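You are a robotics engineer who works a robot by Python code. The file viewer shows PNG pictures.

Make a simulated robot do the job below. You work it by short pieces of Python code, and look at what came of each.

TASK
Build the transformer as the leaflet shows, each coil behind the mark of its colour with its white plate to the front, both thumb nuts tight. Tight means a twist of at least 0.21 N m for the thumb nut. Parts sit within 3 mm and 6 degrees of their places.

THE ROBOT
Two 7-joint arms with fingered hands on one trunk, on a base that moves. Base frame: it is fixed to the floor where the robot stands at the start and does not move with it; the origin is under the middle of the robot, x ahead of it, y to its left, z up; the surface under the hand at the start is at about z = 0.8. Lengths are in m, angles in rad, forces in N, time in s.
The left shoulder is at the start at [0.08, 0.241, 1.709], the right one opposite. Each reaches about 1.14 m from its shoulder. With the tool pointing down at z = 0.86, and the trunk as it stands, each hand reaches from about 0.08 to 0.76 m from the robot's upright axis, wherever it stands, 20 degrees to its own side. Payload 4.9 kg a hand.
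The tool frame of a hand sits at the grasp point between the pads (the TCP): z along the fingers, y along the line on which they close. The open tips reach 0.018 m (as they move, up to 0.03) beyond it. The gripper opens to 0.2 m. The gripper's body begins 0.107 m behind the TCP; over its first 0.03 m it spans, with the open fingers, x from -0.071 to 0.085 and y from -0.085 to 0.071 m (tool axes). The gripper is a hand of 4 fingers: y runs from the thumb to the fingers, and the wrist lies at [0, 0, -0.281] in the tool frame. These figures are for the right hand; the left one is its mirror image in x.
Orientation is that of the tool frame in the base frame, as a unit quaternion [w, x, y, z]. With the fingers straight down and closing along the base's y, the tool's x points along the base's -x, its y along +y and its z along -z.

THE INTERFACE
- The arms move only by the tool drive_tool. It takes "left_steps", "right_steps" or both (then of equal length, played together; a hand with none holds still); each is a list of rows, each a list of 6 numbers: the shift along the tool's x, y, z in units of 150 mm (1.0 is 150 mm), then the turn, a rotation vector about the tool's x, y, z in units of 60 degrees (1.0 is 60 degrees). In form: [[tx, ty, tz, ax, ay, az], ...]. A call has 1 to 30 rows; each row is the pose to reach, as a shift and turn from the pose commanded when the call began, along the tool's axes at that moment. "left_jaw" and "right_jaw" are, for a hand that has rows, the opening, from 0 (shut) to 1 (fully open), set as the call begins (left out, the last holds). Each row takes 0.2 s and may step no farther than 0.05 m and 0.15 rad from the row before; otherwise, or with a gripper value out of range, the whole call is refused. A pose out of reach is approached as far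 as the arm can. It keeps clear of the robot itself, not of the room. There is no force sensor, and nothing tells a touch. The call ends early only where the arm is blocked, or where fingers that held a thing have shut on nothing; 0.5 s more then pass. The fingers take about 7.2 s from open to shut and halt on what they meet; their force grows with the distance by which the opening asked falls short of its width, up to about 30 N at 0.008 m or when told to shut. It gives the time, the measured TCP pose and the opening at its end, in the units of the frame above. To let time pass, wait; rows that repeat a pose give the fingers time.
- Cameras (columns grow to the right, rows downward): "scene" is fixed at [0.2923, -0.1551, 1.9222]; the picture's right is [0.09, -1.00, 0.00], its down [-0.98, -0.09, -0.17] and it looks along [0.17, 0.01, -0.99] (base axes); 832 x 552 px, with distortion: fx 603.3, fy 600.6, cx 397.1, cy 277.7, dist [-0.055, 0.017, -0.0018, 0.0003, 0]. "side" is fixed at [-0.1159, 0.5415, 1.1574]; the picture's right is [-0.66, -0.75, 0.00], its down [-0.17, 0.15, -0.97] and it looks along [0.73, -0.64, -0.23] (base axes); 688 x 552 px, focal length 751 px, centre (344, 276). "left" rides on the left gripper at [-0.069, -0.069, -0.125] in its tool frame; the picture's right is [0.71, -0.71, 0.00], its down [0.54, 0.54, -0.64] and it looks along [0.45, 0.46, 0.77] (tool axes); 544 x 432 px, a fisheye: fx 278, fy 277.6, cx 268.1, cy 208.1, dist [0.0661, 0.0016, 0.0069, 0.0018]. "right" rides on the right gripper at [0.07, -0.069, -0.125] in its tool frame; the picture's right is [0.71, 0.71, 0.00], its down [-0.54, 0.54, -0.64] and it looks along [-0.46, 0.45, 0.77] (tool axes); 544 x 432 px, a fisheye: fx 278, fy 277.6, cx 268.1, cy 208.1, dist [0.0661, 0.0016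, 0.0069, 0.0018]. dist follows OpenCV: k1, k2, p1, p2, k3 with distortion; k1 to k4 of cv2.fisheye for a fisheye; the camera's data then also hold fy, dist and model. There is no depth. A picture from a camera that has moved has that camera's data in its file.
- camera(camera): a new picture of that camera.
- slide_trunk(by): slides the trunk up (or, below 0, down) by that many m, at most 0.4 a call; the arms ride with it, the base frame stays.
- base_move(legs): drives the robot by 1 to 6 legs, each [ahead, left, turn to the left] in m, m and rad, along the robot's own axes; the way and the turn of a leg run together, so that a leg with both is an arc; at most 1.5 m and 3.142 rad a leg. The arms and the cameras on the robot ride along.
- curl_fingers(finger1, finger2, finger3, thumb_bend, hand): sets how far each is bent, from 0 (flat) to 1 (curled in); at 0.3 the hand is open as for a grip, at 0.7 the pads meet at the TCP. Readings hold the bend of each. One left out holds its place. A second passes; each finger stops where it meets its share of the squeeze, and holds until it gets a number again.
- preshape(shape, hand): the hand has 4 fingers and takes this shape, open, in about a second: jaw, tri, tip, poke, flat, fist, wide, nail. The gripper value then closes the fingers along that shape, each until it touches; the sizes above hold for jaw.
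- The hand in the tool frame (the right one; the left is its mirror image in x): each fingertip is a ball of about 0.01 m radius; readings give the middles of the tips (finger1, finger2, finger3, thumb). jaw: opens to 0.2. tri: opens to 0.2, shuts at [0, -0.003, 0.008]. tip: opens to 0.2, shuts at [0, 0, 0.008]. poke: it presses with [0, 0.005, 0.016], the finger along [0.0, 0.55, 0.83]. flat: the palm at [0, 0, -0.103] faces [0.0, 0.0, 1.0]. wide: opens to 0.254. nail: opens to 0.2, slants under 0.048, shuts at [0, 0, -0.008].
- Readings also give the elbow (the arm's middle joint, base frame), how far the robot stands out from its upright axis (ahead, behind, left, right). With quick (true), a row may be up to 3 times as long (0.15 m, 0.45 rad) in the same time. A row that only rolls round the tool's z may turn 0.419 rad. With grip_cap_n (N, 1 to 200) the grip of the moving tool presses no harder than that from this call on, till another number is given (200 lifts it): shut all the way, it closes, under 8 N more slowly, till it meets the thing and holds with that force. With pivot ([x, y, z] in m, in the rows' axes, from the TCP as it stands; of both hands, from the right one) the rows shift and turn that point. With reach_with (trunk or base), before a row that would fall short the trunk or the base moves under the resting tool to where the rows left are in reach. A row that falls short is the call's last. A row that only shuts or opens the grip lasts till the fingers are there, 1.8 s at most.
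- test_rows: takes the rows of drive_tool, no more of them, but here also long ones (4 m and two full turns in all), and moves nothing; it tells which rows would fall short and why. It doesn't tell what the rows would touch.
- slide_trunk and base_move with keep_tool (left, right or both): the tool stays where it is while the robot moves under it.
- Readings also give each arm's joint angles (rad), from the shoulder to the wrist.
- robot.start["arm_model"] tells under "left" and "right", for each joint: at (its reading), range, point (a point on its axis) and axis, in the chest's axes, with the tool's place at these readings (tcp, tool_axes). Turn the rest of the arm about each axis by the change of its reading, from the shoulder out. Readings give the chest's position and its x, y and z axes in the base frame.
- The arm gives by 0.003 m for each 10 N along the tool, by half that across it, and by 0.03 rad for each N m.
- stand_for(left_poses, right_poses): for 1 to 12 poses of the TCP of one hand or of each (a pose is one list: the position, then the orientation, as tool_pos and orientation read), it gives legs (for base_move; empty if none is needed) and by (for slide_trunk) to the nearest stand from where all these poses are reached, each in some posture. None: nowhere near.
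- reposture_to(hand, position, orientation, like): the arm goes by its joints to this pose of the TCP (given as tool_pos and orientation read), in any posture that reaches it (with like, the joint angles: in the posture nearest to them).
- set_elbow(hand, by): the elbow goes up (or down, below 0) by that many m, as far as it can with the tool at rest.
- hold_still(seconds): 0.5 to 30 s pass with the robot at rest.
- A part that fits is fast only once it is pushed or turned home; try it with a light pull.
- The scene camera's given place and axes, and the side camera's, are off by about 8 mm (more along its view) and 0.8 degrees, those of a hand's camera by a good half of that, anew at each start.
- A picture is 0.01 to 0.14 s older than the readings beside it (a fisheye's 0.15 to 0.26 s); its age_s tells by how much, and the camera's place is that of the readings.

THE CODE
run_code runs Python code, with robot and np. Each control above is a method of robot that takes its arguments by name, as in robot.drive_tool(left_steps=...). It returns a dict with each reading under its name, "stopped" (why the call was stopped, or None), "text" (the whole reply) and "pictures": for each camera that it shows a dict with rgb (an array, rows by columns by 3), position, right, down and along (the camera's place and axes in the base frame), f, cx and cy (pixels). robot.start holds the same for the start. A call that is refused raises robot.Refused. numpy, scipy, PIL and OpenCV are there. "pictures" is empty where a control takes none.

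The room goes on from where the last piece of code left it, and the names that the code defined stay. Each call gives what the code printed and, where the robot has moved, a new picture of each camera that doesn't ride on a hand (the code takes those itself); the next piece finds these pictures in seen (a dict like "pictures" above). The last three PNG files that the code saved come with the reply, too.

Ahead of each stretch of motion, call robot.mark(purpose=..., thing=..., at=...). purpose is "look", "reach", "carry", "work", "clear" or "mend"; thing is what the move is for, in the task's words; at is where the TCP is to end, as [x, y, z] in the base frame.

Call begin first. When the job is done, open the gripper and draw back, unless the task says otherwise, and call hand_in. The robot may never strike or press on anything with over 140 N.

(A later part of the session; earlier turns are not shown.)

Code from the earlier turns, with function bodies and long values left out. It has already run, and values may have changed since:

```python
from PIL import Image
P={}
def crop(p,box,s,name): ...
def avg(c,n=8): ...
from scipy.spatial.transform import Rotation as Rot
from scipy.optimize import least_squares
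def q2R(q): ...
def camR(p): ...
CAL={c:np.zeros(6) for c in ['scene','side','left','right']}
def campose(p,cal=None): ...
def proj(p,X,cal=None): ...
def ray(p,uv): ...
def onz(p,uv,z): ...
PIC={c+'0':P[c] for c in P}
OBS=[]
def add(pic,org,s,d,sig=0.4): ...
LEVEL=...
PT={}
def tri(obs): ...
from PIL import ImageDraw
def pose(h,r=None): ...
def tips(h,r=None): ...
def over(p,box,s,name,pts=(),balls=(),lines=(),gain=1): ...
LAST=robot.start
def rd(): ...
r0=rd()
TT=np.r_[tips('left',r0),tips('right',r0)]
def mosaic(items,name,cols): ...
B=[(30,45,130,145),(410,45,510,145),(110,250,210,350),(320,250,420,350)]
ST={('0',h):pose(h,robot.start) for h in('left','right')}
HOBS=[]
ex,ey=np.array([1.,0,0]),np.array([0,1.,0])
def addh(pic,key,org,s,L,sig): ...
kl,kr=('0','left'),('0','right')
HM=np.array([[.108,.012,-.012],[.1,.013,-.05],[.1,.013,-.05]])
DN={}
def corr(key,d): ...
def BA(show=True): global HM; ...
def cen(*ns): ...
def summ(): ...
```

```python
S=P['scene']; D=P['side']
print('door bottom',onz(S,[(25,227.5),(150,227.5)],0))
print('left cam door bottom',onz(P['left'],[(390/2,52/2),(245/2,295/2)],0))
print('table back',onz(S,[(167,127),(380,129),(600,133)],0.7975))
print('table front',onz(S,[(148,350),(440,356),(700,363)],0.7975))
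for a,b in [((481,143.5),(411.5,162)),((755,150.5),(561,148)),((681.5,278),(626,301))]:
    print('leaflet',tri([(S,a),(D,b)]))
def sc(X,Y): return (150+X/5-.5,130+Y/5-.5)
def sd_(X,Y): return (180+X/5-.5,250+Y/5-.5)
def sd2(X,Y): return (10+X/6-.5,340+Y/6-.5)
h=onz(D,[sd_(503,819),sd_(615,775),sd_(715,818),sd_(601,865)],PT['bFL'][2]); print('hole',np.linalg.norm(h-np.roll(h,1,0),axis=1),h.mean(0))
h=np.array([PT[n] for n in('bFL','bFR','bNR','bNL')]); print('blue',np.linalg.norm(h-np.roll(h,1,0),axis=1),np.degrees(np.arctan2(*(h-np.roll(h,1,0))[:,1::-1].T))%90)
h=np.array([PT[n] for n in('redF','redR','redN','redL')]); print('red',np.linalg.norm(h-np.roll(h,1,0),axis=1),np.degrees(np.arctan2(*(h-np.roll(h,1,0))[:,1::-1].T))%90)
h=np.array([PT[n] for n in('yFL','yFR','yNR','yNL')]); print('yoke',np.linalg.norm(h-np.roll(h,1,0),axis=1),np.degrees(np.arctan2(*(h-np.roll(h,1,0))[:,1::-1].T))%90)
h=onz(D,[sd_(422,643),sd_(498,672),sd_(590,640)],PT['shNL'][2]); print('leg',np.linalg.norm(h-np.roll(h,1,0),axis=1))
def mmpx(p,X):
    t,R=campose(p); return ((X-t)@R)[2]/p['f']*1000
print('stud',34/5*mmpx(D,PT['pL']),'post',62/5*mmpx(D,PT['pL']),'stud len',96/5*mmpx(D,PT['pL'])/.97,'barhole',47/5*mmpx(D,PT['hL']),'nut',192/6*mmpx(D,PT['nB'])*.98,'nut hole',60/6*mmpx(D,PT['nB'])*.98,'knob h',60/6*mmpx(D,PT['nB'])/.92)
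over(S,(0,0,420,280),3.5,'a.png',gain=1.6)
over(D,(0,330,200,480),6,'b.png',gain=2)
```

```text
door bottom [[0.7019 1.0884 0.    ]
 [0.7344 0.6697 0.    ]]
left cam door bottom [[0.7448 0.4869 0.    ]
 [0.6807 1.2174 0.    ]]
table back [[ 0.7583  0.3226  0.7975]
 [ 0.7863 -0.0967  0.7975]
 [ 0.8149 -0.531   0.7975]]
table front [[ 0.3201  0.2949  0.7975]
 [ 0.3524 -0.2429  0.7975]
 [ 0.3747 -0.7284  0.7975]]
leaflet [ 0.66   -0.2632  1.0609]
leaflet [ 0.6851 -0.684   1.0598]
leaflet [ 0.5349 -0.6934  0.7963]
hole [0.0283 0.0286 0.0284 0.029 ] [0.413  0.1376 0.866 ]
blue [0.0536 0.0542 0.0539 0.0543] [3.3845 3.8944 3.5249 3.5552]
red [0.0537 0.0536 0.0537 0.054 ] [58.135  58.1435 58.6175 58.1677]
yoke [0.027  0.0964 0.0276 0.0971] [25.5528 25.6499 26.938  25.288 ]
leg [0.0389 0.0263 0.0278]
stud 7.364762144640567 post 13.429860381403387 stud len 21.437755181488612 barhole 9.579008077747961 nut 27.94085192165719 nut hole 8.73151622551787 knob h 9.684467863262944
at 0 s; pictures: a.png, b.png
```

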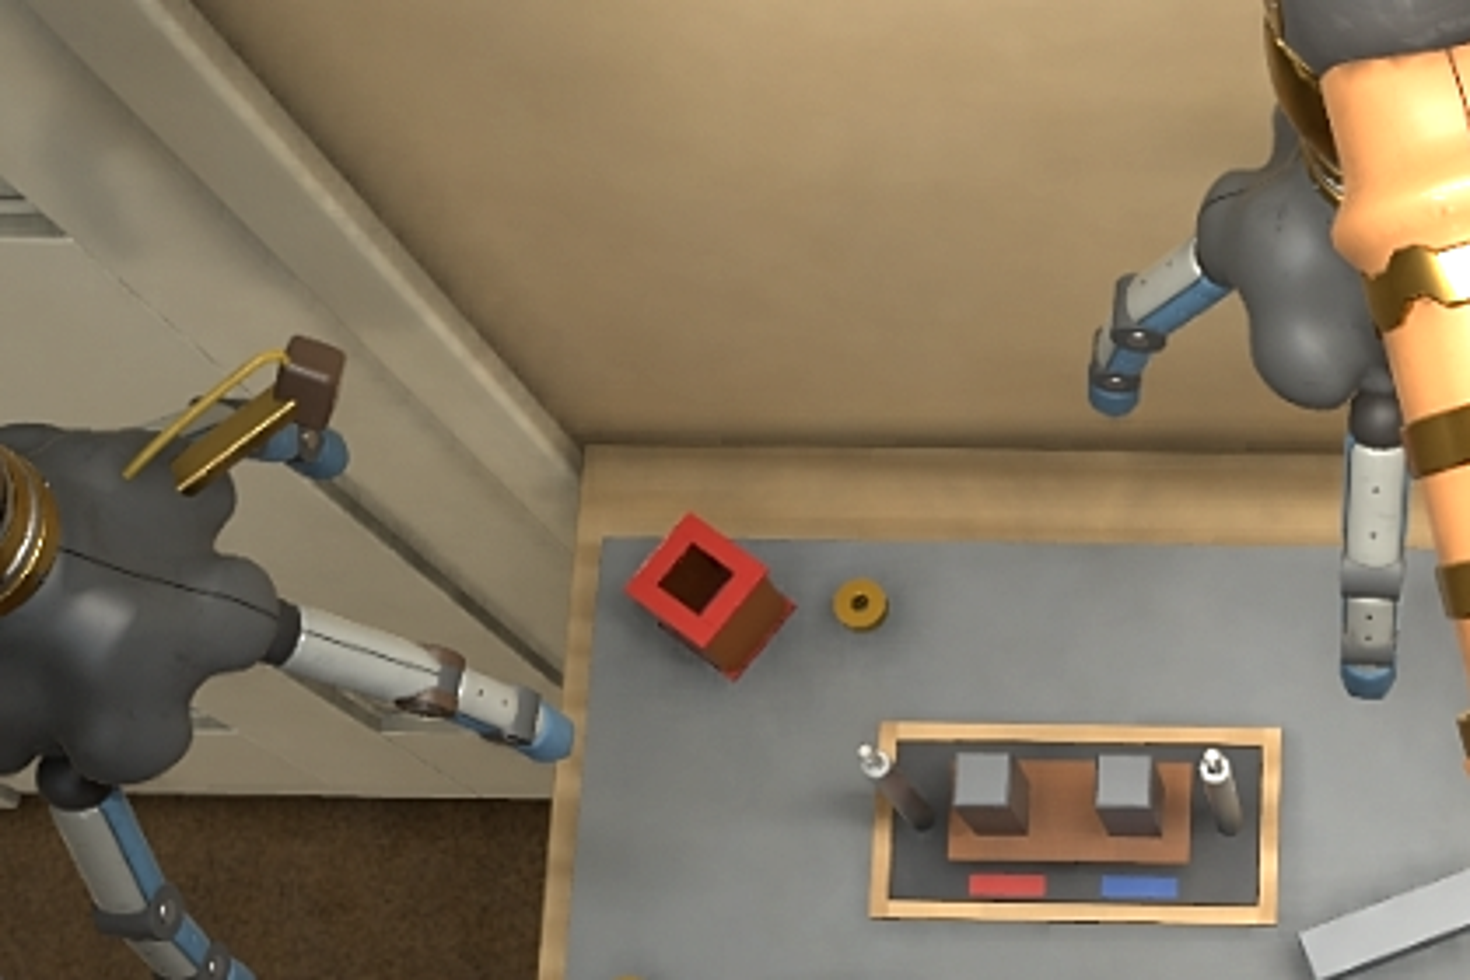

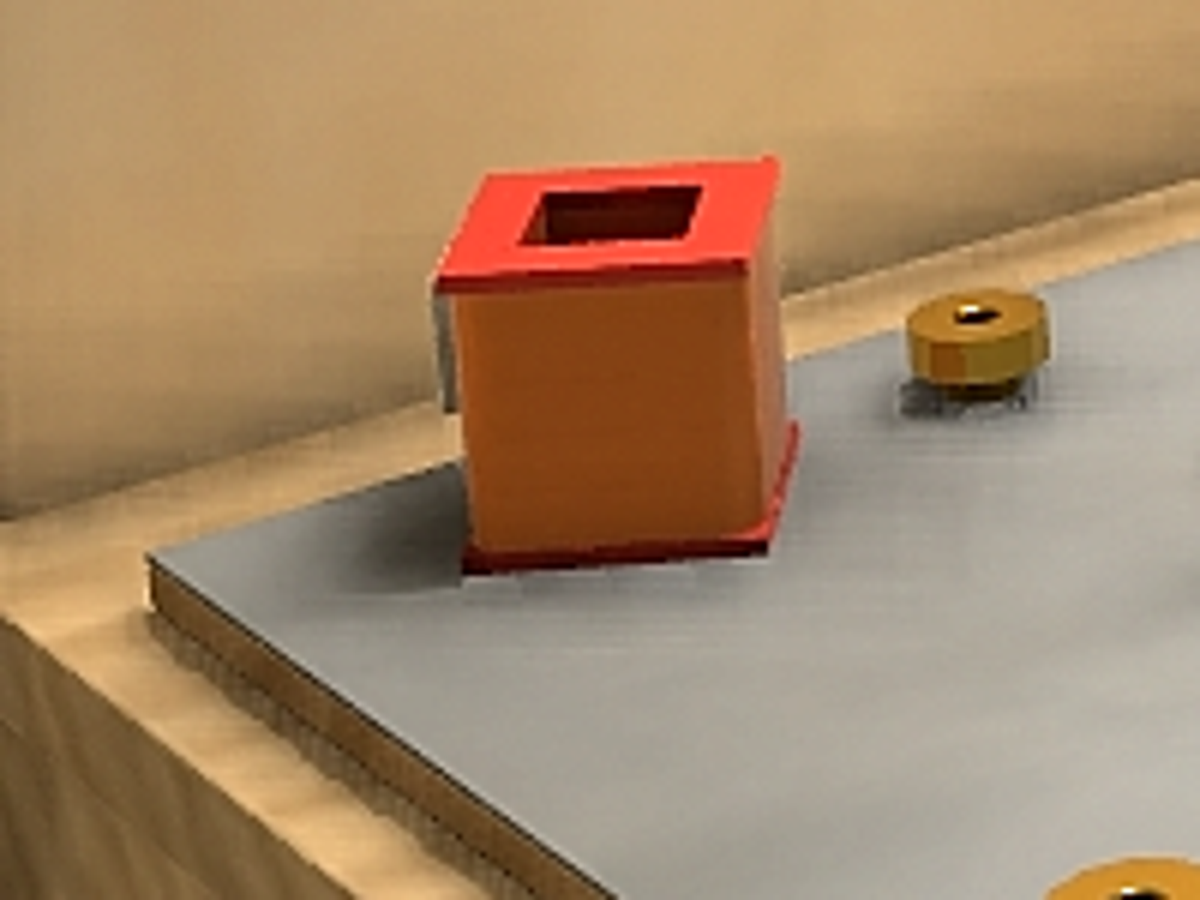

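```python
R0=np.diag([-1.,1,-1])
def Rz(d): return Rot.from_euler('z',d,degrees=True).as_matrix()
def ori(psi,ty=0,tx=0): return Rz(psi)@R0@Rot.from_rotvec(np.radians([tx,ty,0])).as_matrix()
# commanded pose as 6-vector: x,y,z,psi,tilt about tool y, tilt about tool x (deg)
CMD={h:np.r_[robot.start[h+'_tool_pos'],0,0,0] for h in('left','right')}
def full(w,prev): 
    w=np.array(w,float); return np.r_[w,prev[len(w):]]
def path(h,wps,n=None,step=0.04,rot=0.14,ease=True,rnd=0.3):
    W=[CMD[h]]
    for w in wps: W.append(full(w,W[-1]))
    W=np.array(W)
    # round the corners
    pts=[W[0]]
    for i in range(1,len(W)-1):
        a=W[i]+(W[i-1]-W[i])*rnd; b=W[i]+(W[i+1]-W[i])*rnd
        for u in np.linspace(0,1,9): pts.append((1-u)**2*a+2*u*(1-u)*W[i]+u*u*b)
    pts.append(W[-1]); pts=np.array(pts); d=np.diff(pts,axis=0)
    c=np.maximum(np.linalg.norm(d[:,:3],axis=1)/step,np.radians(np.linalg.norm(d[:,3:],axis=1))/rot)+1e-9
    s=np.r_[0,np.cumsum(c)]
    if n is None: n=int(np.ceil(s[-1]+(1 if ease else 0)))
    v=np.ones(n)
    if ease and n>2: v[0]=v[-1]=0.5
    u=np.cumsum(v)/v.sum()*s[-1]
    return np.array([np.interp(u,s,pts[:,k]) for k in range(6)]).T
def rows(h,Q):
    c=CMD[h]; Rc=ori(*c[3:]); out=[]; prev=np.zeros(3)
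    for q in Q:
        rv=Rot.from_matrix(Rc.T@ori(*q[3:])).as_rotvec(); a=np.linalg.norm(rv)
        if a>1e-6:
            alt=rv*(1-2*np.pi/a)
            if np.linalg.norm(alt-prev)<np.linalg.norm(rv-prev): rv=alt
        prev=rv
        out.append([float(v) for v in np.r_[Rc.T@(q[:3]-c[:3])/0.15,rv/(np.pi/3)]])
    return out
LOG=[]
def rep(r,hs=('left',)):
    global LAST
    LAST=r; LOG.append((r['clock'],{h:CMD[h].copy() for h in CMD},{k:v for k,v in r.items() if k not in('pictures','text')}))
    print('t',r['clock'],'stopped',r['stopped'])
    for h in hs:
        t,R=pose(h,r); e=Rot.from_matrix(R@ori(*CMD[h][3:]).T).as_rotvec()
        print(h,t,'err mm',np.round((t-CMD[h][:3])*1000,1),'deg',np.degrees(e).round(2),'w',r[h+'_width'],'bend',r[h+'_bend'])
        print('  tips',r[h+'_fingertips'],'q',r[h+'_joint angles'])
def drive(L=None,Rr=None,test=False,**kw):
    a={}
    if L is not None: a['left_steps']=rows('left',L)
    if Rr is not None: a['right_steps']=rows('right',Rr)
    if test: print(robot.test_rows(**a)['text']); return
    r=robot.drive_tool(**a,**kw)
    if L is not None: CMD['left']=np.array(L[-1])
    if Rr is not None: CMD['right']=np.array(Rr[-1])
    rep(r,[h for h,x in(('left',L),('right',Rr)) if x is not None])
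    if r['stopped']: print(r['text']); raise RuntimeError('stopped')
    return r
def snap(st,cams=('scene','side','left'),n=4):
    for h in('left','right'): ST[(st,h)]=pose(h)
    for c in cams:
        p=avg(c,n); p['cam']=c; p['st']=st; PIC[c+st]=p
red=cen('redF','redL','redN','redR')
QL=path('left',[[0.63,0.235,0.99,-175],[red[0],red[1],0.92,-211.7]],rot=0.145)
QR=path('right',[[0.46,-0.36,1.08,-64.4]],n=len(QL))
print(len(QL))
drive(QL,QR,test=True)
drive(np.array([[red[0],red[1],0.92,-100,0,0],[red[0],red[1],0.86,-211.7,0,0],[red[0],red[1],0.98,-211.7,0,0],[.5565,.056,1.02,-86.3,0,0],[.5565,.056,.89,-86.3,0,0]]),test=True)
```

```text
27
every row is in reach
left fingertips at the last pose, as now bent (base frame): [[0.567, 0.281, 0.913], [0.603, 0.13, 0.913], [0.754, 0.166, 0.914], [0.719, 0.317, 0.914]]
right fingertips at the last pose, as now bent (base frame): [[0.411, -0.262, 1.073], [0.557, -0.313, 1.073], [0.506, -0.458, 1.073], [0.359, -0.408, 1.073]]
every row is in reach
left fingertips at the last pose, as now bent (base frame): [[0.564, -0.055, 0.883], [0.666, 0.062, 0.884], [0.55, 0.165, 0.883], [0.447, 0.048, 0.883]]
at 0 s; pictures: scene, side
```

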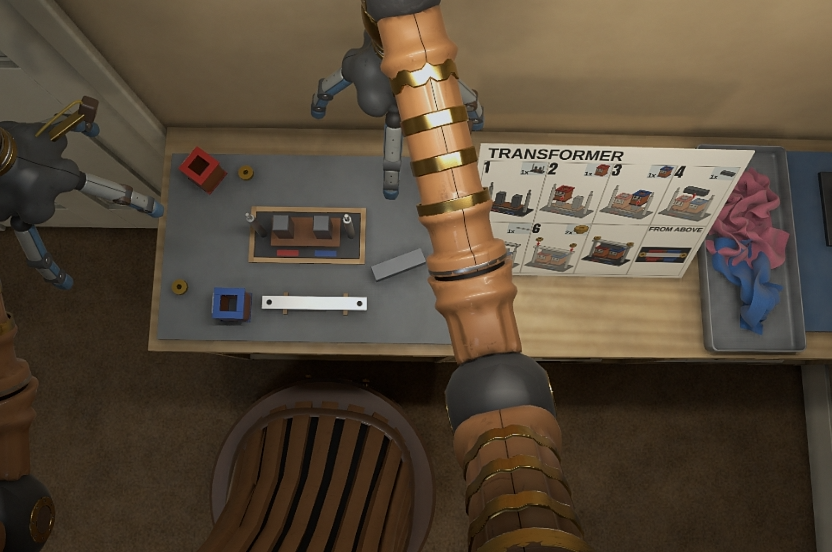

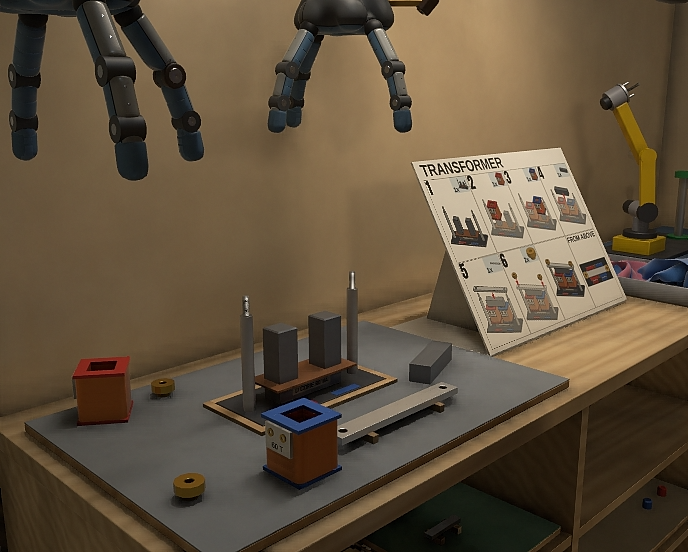

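```python
robot.mark(purpose='reach',thing='red coil',at=[float(v) for v in QL[-1][:3]])
r=drive(QL,QR,left_jaw=0.38,right_jaw=0.7,grip_cap_n=18)
print(r['text'])
snap('1',('scene','side','left','right'))
pts=list(PT.values())
over(PIC['left1'],(0,0,544,432),3,'a.png',pts=pts,gain=1.4)
over(PIC['right1'],(0,0,544,432),2,'b.png',pts=pts)
```

```text
t 6.5 stopped None
left [0.6618 0.2228 0.9215] err mm [ 1.1 -1.4  1.5] deg [ 0.05 -0.25 -0.1 ] w 0.0752 bend [0.55, 0.55, 0.55, 0.55]
  tips [[-0.0478, 0.0007, 0.0082], [0.0002, 0.0477, 0.0084], [0.0482, -0.0003, 0.0074], [0.0002, -0.0486, 0.0076]] q [0.143, 0.304, -0.253, 1.159, 0.072, -1.447, -2.033]
right [ 0.4599 -0.3602  1.0819] err mm [-0.1 -0.2  1.9] deg [ 0.1  -0.06  0.13] w 0.1388 bend [0.42, 0.42, 0.42, 0.43]
  tips [[0.0792, 0.0003, 0.0081], [0.0004, 0.0795, 0.0087], [-0.0789, -0.001, 0.0076], [0.0, -0.08, 0.0081]] q [0.538, -0.115, -0.211, 2.033, -0.023, -1.918, -0.785]
clock: 6.5
left_tool_pos: [0.6618, 0.2228, 0.9215]
left_orientation: [-0.001, 0.962, -0.274, 0.002]
left_width: 0.0752
left_shape: jaw
left_bend: [0.55, 0.55, 0.55, 0.55]
left_fingertips: [[-0.0478, 0.0007, 0.0082], [0.0002, 0.0477, 0.0084], [0.0482, -0.0003, 0.0074], [0.0002, -0.0486, 0.0076]]
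left_joint angles: [0.143, 0.304, -0.253, 1.159, 0.072, -1.447, -2.033]
left_elbow: [0.2528, 0.2548, 1.2934]
right_tool_pos: [0.4599, -0.3602, 1.0819]
right_orientation: [0.0, 0.532, 0.847, 0.001]
right_width: 0.1388
right_shape: jaw
right_bend: [0.42, 0.42, 0.42, 0.43]
right_fingertips: [[0.0792, 0.0003, 0.0081], [0.0004, 0.0795, 0.0087], [-0.0789, -0.001, 0.0076], [0.0, -0.08, 0.0081]]
right_joint angles: [0.538, -0.115, -0.211, 2.033, -0.023, -1.918, -0.785]
right_elbow: [0.0732, -0.2294, 1.2584]
left joints allow a turn about the tool's z of: [1.047, -5.236]
right joints allow a turn about the tool's z of: [3.84, -2.269]
trunk travel left (down, up): [-0.727, 0.113]
robot x, y, heading: [-0.0008, 0.0004, -0.005]
stands out: [0.747, 0.3, 0.347, 0.463]
chest position: [0.0056, -0.0002, 1.7091]
chest axes: [[1.0, 0.0, -0.0031], [0.0, 1.0, 0.0002], [0.0031, -0.0002, 1.0]]
at 6 s; pictures: scene, side, a.png, b.png
```

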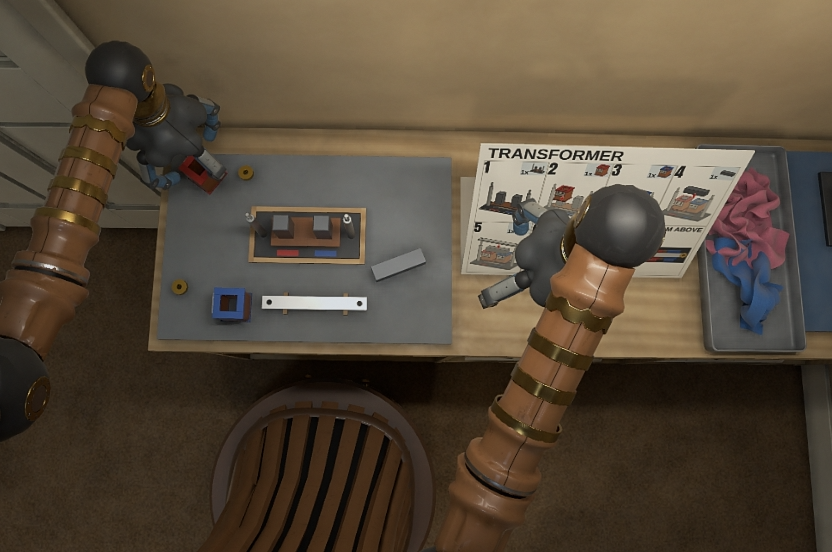

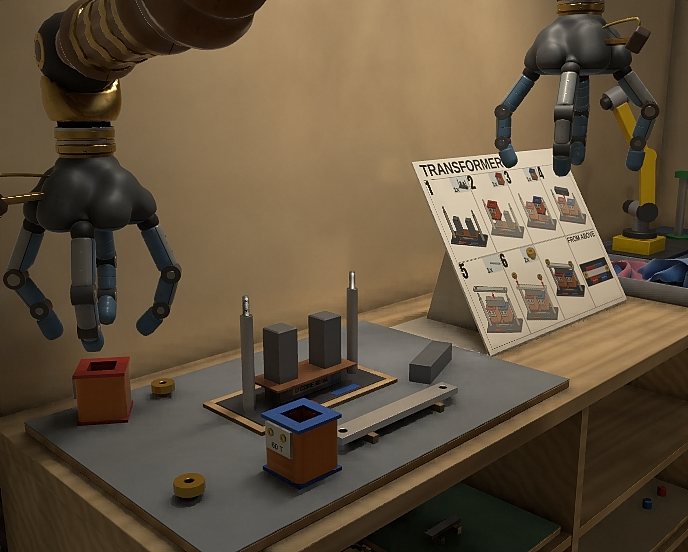

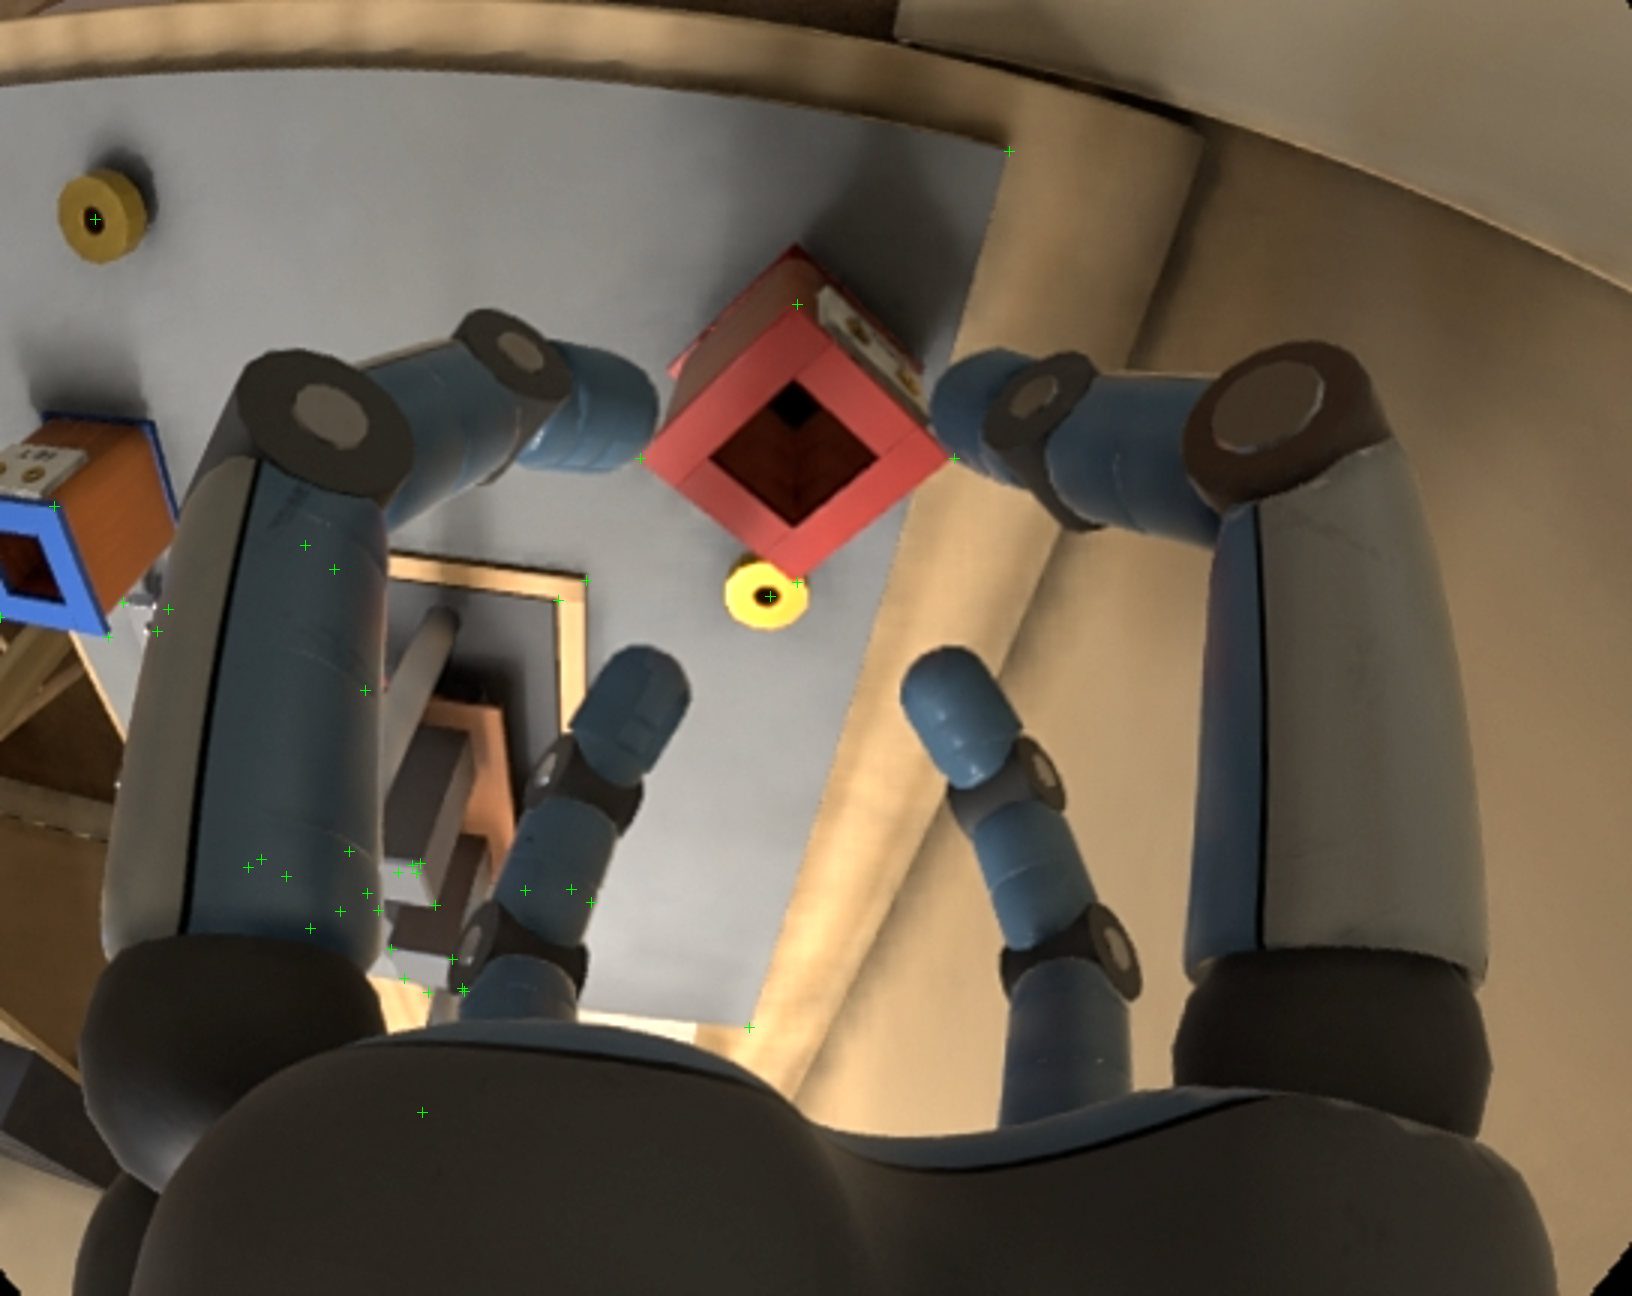

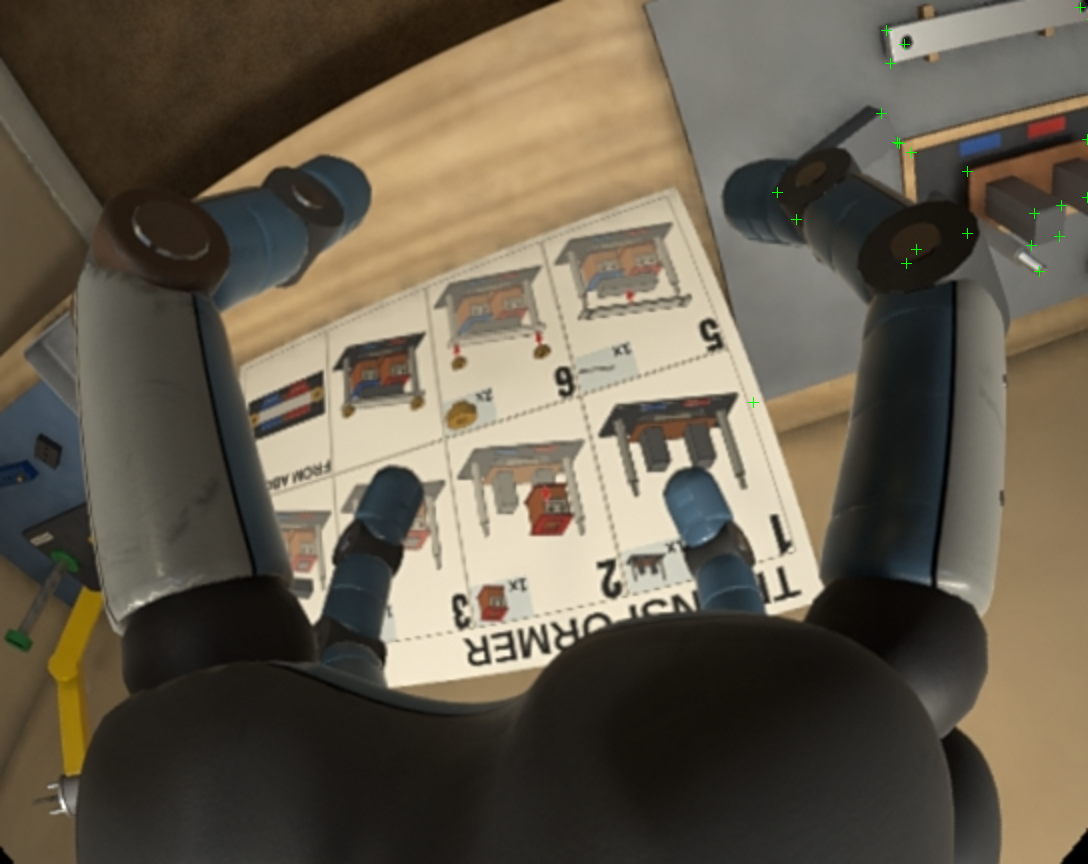

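```python
def tiles(pic,names,name,half=12,s=12,cols=5,gain=1.5):
    p=PIC[pic]; ims=[]; org={}
    for k,n in enumerate(names):
        u=np.round(proj(p,PT[n])[0]).astype(int); b=(u[0]-half,u[1]-half,u[0]+half,u[1]+half)
        im=over(p,b,s,None,gain=gain); d=ImageDraw.Draw(im); d.text((3,3),n,fill=(0,255,0)); d.rectangle([0,0,im.width,im.height],outline=(0,0,0)); ims.append(im)
        org[n]=(b[0]-2*half*(k%cols),b[1]-2*half*(k//cols),s)
    mosaic(ims,name,cols); TIL[pic]=org
TIL={}
def addt(pic,d,sig=0.4):
    for n,xy in d.items():
        o=TIL[pic][n]; add(pic,o[:2],o[2],{n:xy},sig)
tiles('left1',['redF','redR','redN','redL','nA','nB','bdFL','bdFR','frFL','fiFL','bFL','bFR','lFL','lFR'],'a.png')
tiles('right1',['hR','barFR','barNR','frNR','fiNR','pR','yNL','yFL','shNR'],'b.png')
over(PIC['side1'],(0,200,200,440),6,'c.png',balls=tips('left'),gain=2)
```

```text
at 6 s; pictures: a.png, b.png, c.png
```

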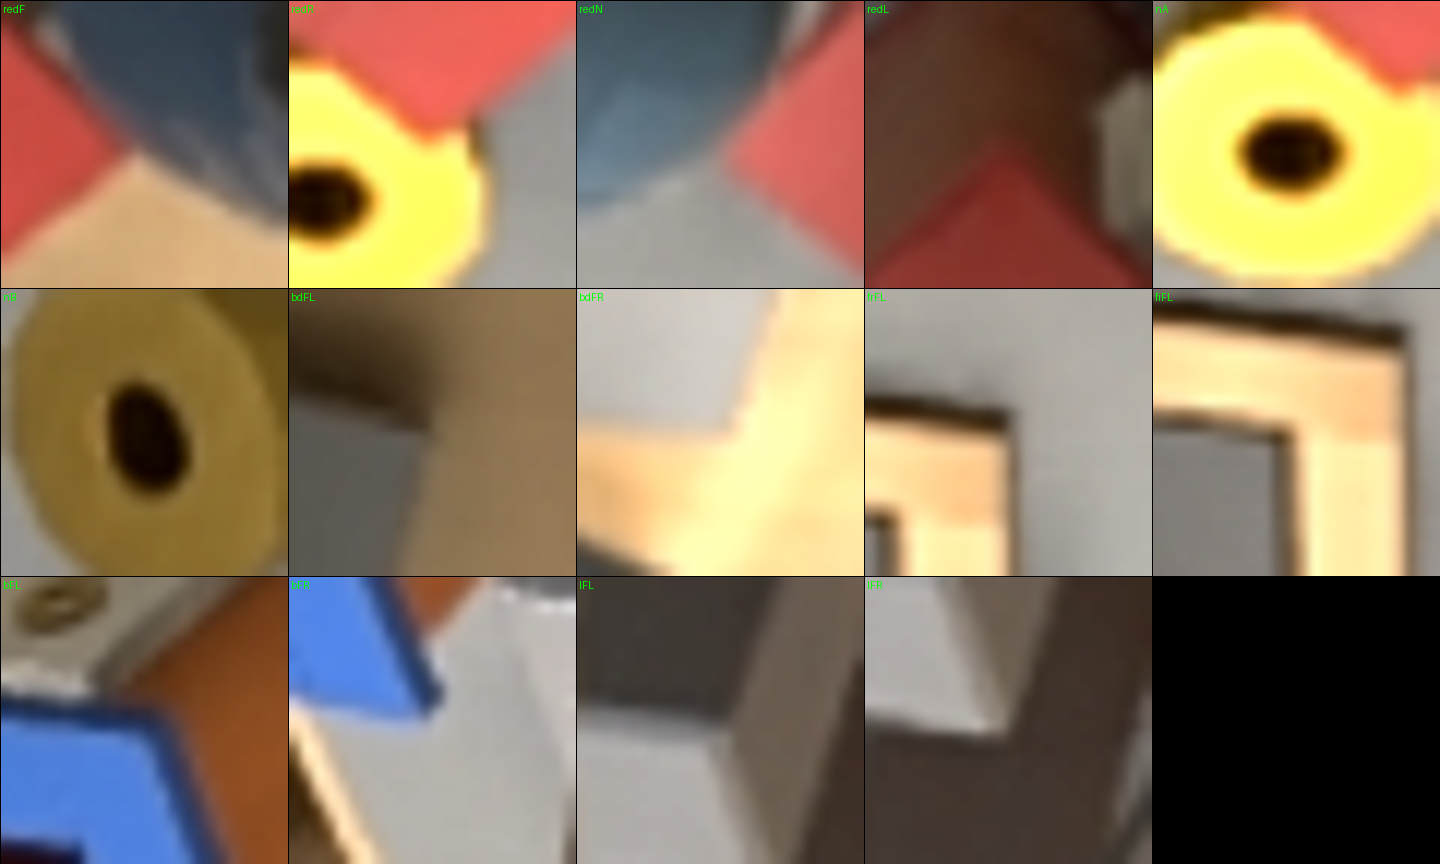

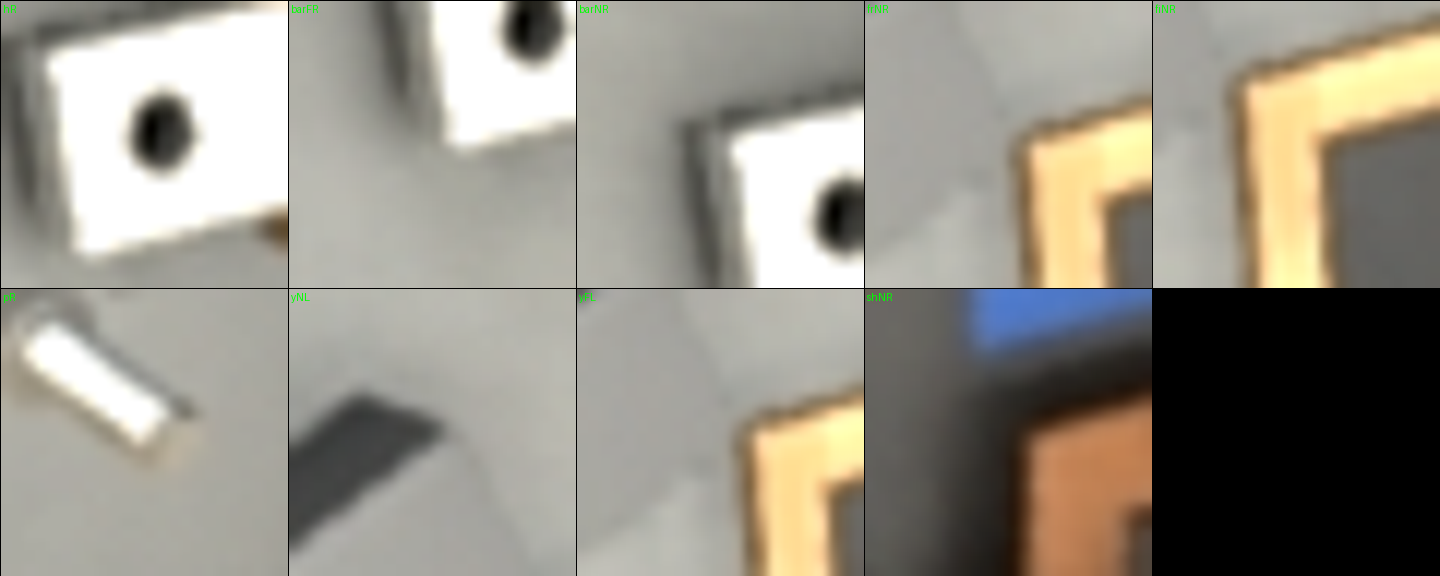

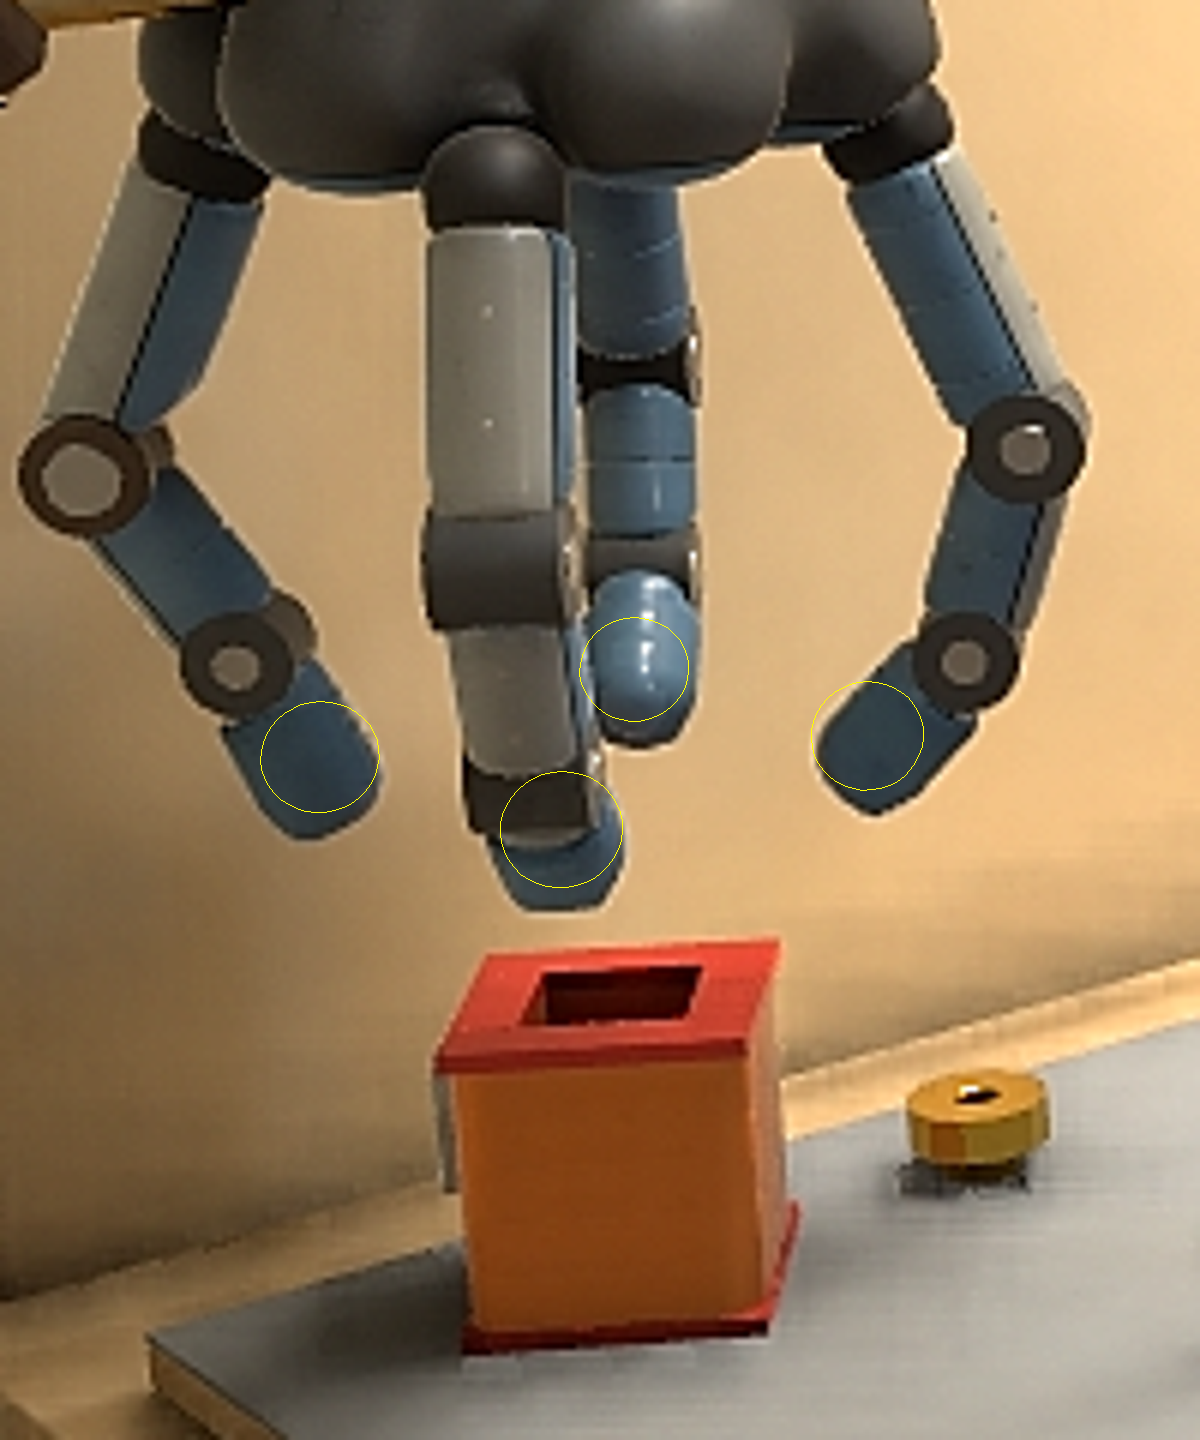

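```python
addt('left1',dict(redF=(138,148),redR=(430,148),redN=(720,155),redL=(1007,145),nA=(1291,153),nB=(147,438),bdFL=(434,436),bdFR=(733,435),frFL=(1008,435),fiFL=(1293,427),bFL=(148,733),bFR=(430,722),lFL=(730,732),lFR=(1003,737)),0.5)
addt('right1',dict(hR=(163,133),barFR=(452,152),barNR=(727,138),frNR=(1022,140),fiNR=(1321,145),pR=(177,443),yNL=(446,430),yFL=(700,472),shNR=(1027,433)),0.5)
import inspect
# shift the (unobservable) height gauge so that the drawn fingertips end where the readings say
_ls=least_squares
def least_squares(f,x0,**k):
    if k.get('max_nfev')==15: return _ls(lambda x:np.r_[f(x),(x[26]+0.018)/0.0005],x0,**k)
    return _ls(f,x0,**k)
BA(['pL','pR','nA','nB','hL','hR','bdFL','shNL']); summ()
h=np.array([PT[n] for n in('redF','redR','redN','redL')]); print('red',np.linalg.norm(h-np.roll(h,1,0),axis=1),np.degrees(np.arctan2(*(h-np.roll(h,1,0))[:,1::-1].T))%90)
over(PIC['left1'],(205,70,335,215),9,'a.png',gain=1.5)
```

```text
scene [ 0.0013 -0.0048  0.0098  0.0011  0.0123  0.0083] [0.0027 0.0029 0.0018 0.0026 0.0026 0.0013]
side [-0.003  -0.0052  0.007  -0.0046 -0.0047  0.0012] [0.001  0.001  0.001  0.001  0.0011 0.0008]
left [ 0.0021 -0.0014  0.002  -0.0008  0.0031 -0.0028] [0.0003 0.0004 0.0005 0.0014 0.0015 0.0011]
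right [-0.0036  0.0039 -0.0073  0.0023  0.0017 -0.0037] [0.0003 0.0004 0.0006 0.0015 0.0016 0.0013]
[ 0.1067  0.0102 -0.0179  0.093   0.011  -0.0572  0.0929  0.0115 -0.0571] [0.0003 0.0002 0.0005 0.0003 0.0002 0.0005 0.0003 0.0003 0.0006]
('0', 'left') [-0.0001 -0.      0.0002 -0.0003  0.0004 -0.0001]
('0', 'right') [-0.0001  0.0001 -0.0001  0.0001  0.0004  0.0004]
('1', 'left') [ 0.0001  0.      0.     -0.0001  0.0001 -0.0006]
('1', 'right') [ 0.0001 -0.0001 -0.0001 -0.0011 -0.0001 -0.0006]
scene0 rms 0.3 []
side0 rms 0.36 []
right0 rms 0.49 []
left0 rms 0.32 []
left1 rms 0.32 []
right1 rms 1.36 [('yFL', 3.7)]
hand marks [0.3 0.4 0.2 0.2 0.6 0.5 0.1 0.3 0.3 0.6 0.9 0.1 1.1 0.1 0.2 0.3 0.9 0.8 0.5 0.2 0.6 0.5 0.7 0.7]
pL [0.5535 0.1032 0.9483] [0.0007 0.0006 0.0007]
pR [ 0.5641 -0.0603  0.9484] [0.0004 0.0005 0.0007]
nA [0.668  0.1489 0.8268] [0.0005 0.0005 0.0007]
nB [0.4403 0.244  0.8268] [0.0005 0.0004 0.0007]
hL [0.4251 0.0759 0.8276] [0.0005 0.0005 0.0007]
hR [ 0.4353 -0.0879  0.8276] [0.0005 0.0006 0.0007]
bdFL [0.7009 0.3006 0.81  ] [0.0006 0.0004 0.0009]
shNL [0.5274 0.0819 0.8405] [0.0007 0.0006 0.0008]
legL [0.5563 0.056  0.9015] legR [ 0.5608 -0.0136  0.9015] mid posts [0.5588 0.0215 0.9484]
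posts 0.16381006532284415 3.7209669471221187
frame 0.2161699045653467 3.708845815417519
red [0.6602 0.2243 0.8686] blue [0.4128 0.138  0.8686] yoke [ 0.5129 -0.1528  0.8338]
red [0.0538 0.0539 0.0535 0.0539] [58.2553 58.1596 58.2958 58.5065]
at 6 s; pictures: a.png
```

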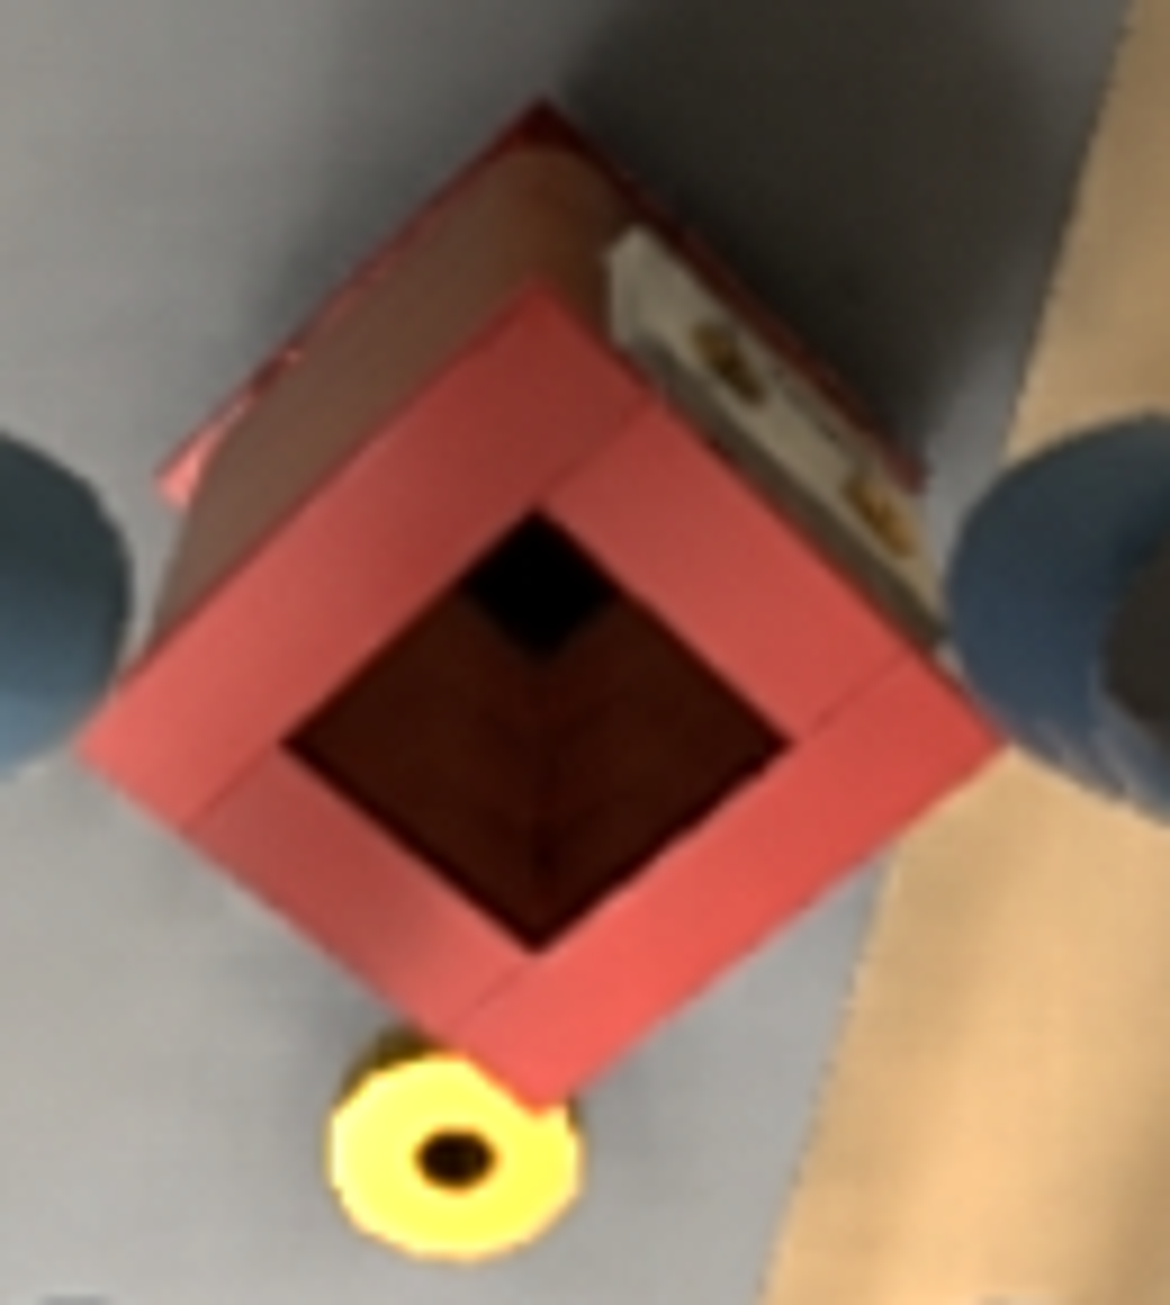

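```python
OBS[:]=[o for o in OBS if not(o[0]=='right1' and o[1]=='yFL')]
r=robot.curl_fingers(finger1=0.0,finger3=0.42,hand='left'); rep(r)
```

```text
t 7.7 stopped None
left [0.662  0.2228 0.9214] err mm [ 1.3 -1.4  1.4] deg [ 0.05 -0.25 -0.1 ] w 0.0796 bend [0.41, 0.55, 0.44, 0.55]
  tips [[-0.0811, 0.0003, 0.011], [0.0002, 0.0477, 0.0084], [0.0744, -0.0006, 0.0094], [0.0002, -0.0486, 0.0076]] q [0.143, 0.305, -0.253, 1.157, 0.073, -1.447, -2.033]
at 8 s; pictures: scene, side
```

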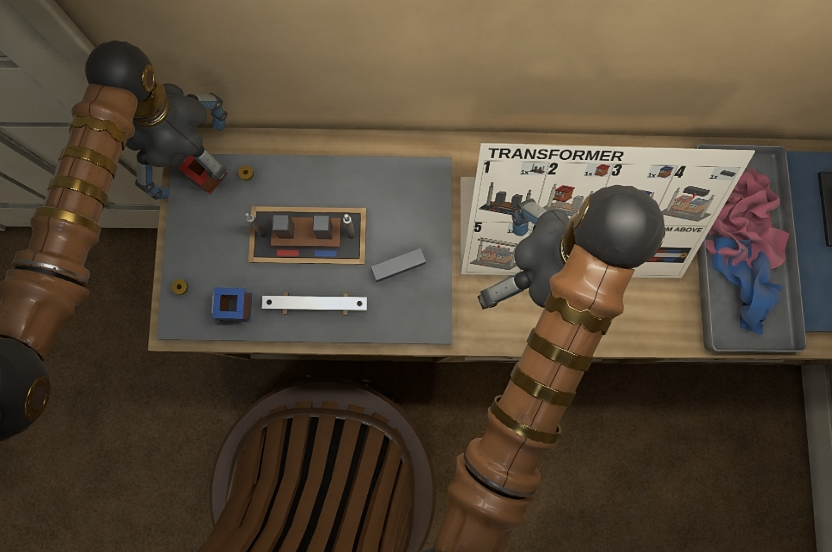

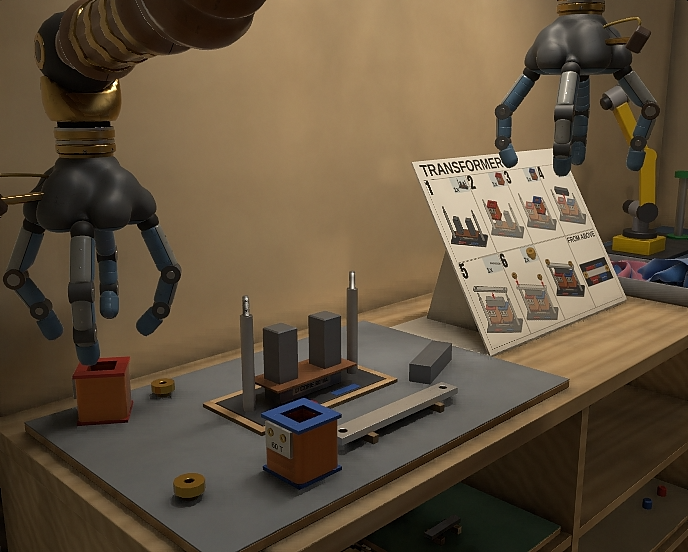

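```python
r=robot.hold_still(seconds=1.0); rep(r)
```

```text
t 8.7 stopped None
left [0.662  0.2228 0.9214] err mm [ 1.3 -1.4  1.4] deg [ 0.05 -0.25 -0.1 ] w 0.1094 bend [0.27, 0.55, 0.42, 0.55]
  tips [[-0.1138, 0.0002, 0.0028], [0.0002, 0.0477, 0.0084], [0.0803, 0.0003, 0.0079], [0.0002, -0.0486, 0.0076]] q [0.143, 0.305, -0.253, 1.157, 0.073, -1.447, -2.033]
at 9 s; pictures: scene, side
```

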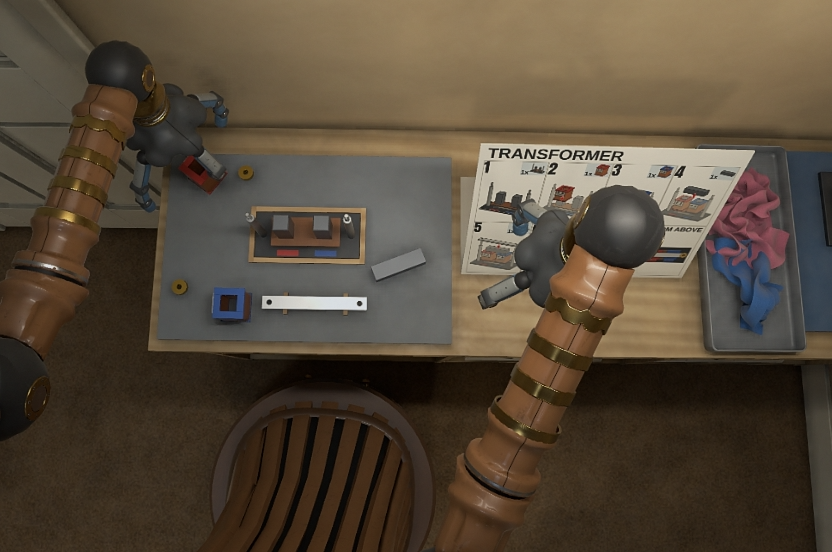

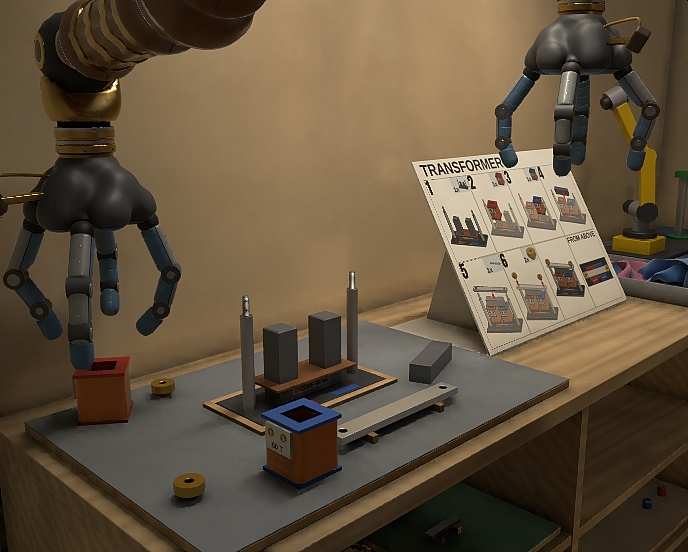

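```python
BIAS={'left':np.array([1.2,-1.4,1.4])*1e-3,'right':np.array([-.1,-.2,1.9])*1e-3}
def W(h,p,*a): return list(np.array(p,float)-BIAS[h])+list(a)
def dirv(d): return np.array([np.cos(np.radians(d)),np.sin(np.radians(d)),0])
red=cen('redF','redL','redN','redR')
g=red+dirv(58.3)*0.0015+[0,0,-0.006]
robot.mark(purpose='reach',thing='red coil',at=[float(v) for v in g])
r=drive(path('left',[W('left',g,-211.6)],n=6))
snap('2')
over(PIC['left2'],(0,0,544,432),2.5,'a.png',pts=list(PT.values()),gain=1.4)
over(PIC['side2'],(0,220,200,460),5,'c.png',balls=tips('left'),gain=2)
```

```text
t 10.4 stopped None
left [0.6606 0.2266 0.8633] err mm [ 0.9 -0.3  2.1] deg [ 0.05 -0.25 -0.2 ] w 0.1332 bend [0.1, 0.55, 0.42, 0.55]
  tips [[-0.1385, 0.0008, -0.0095], [0.0002, 0.0477, 0.0084], [0.0803, 0.0003, 0.0079], [0.0002, -0.0486, 0.0076]] q [0.127, 0.356, -0.255, 0.935, 0.089, -1.274, -2.037]
at 10 s; pictures: scene, side, a.png, c.png
```

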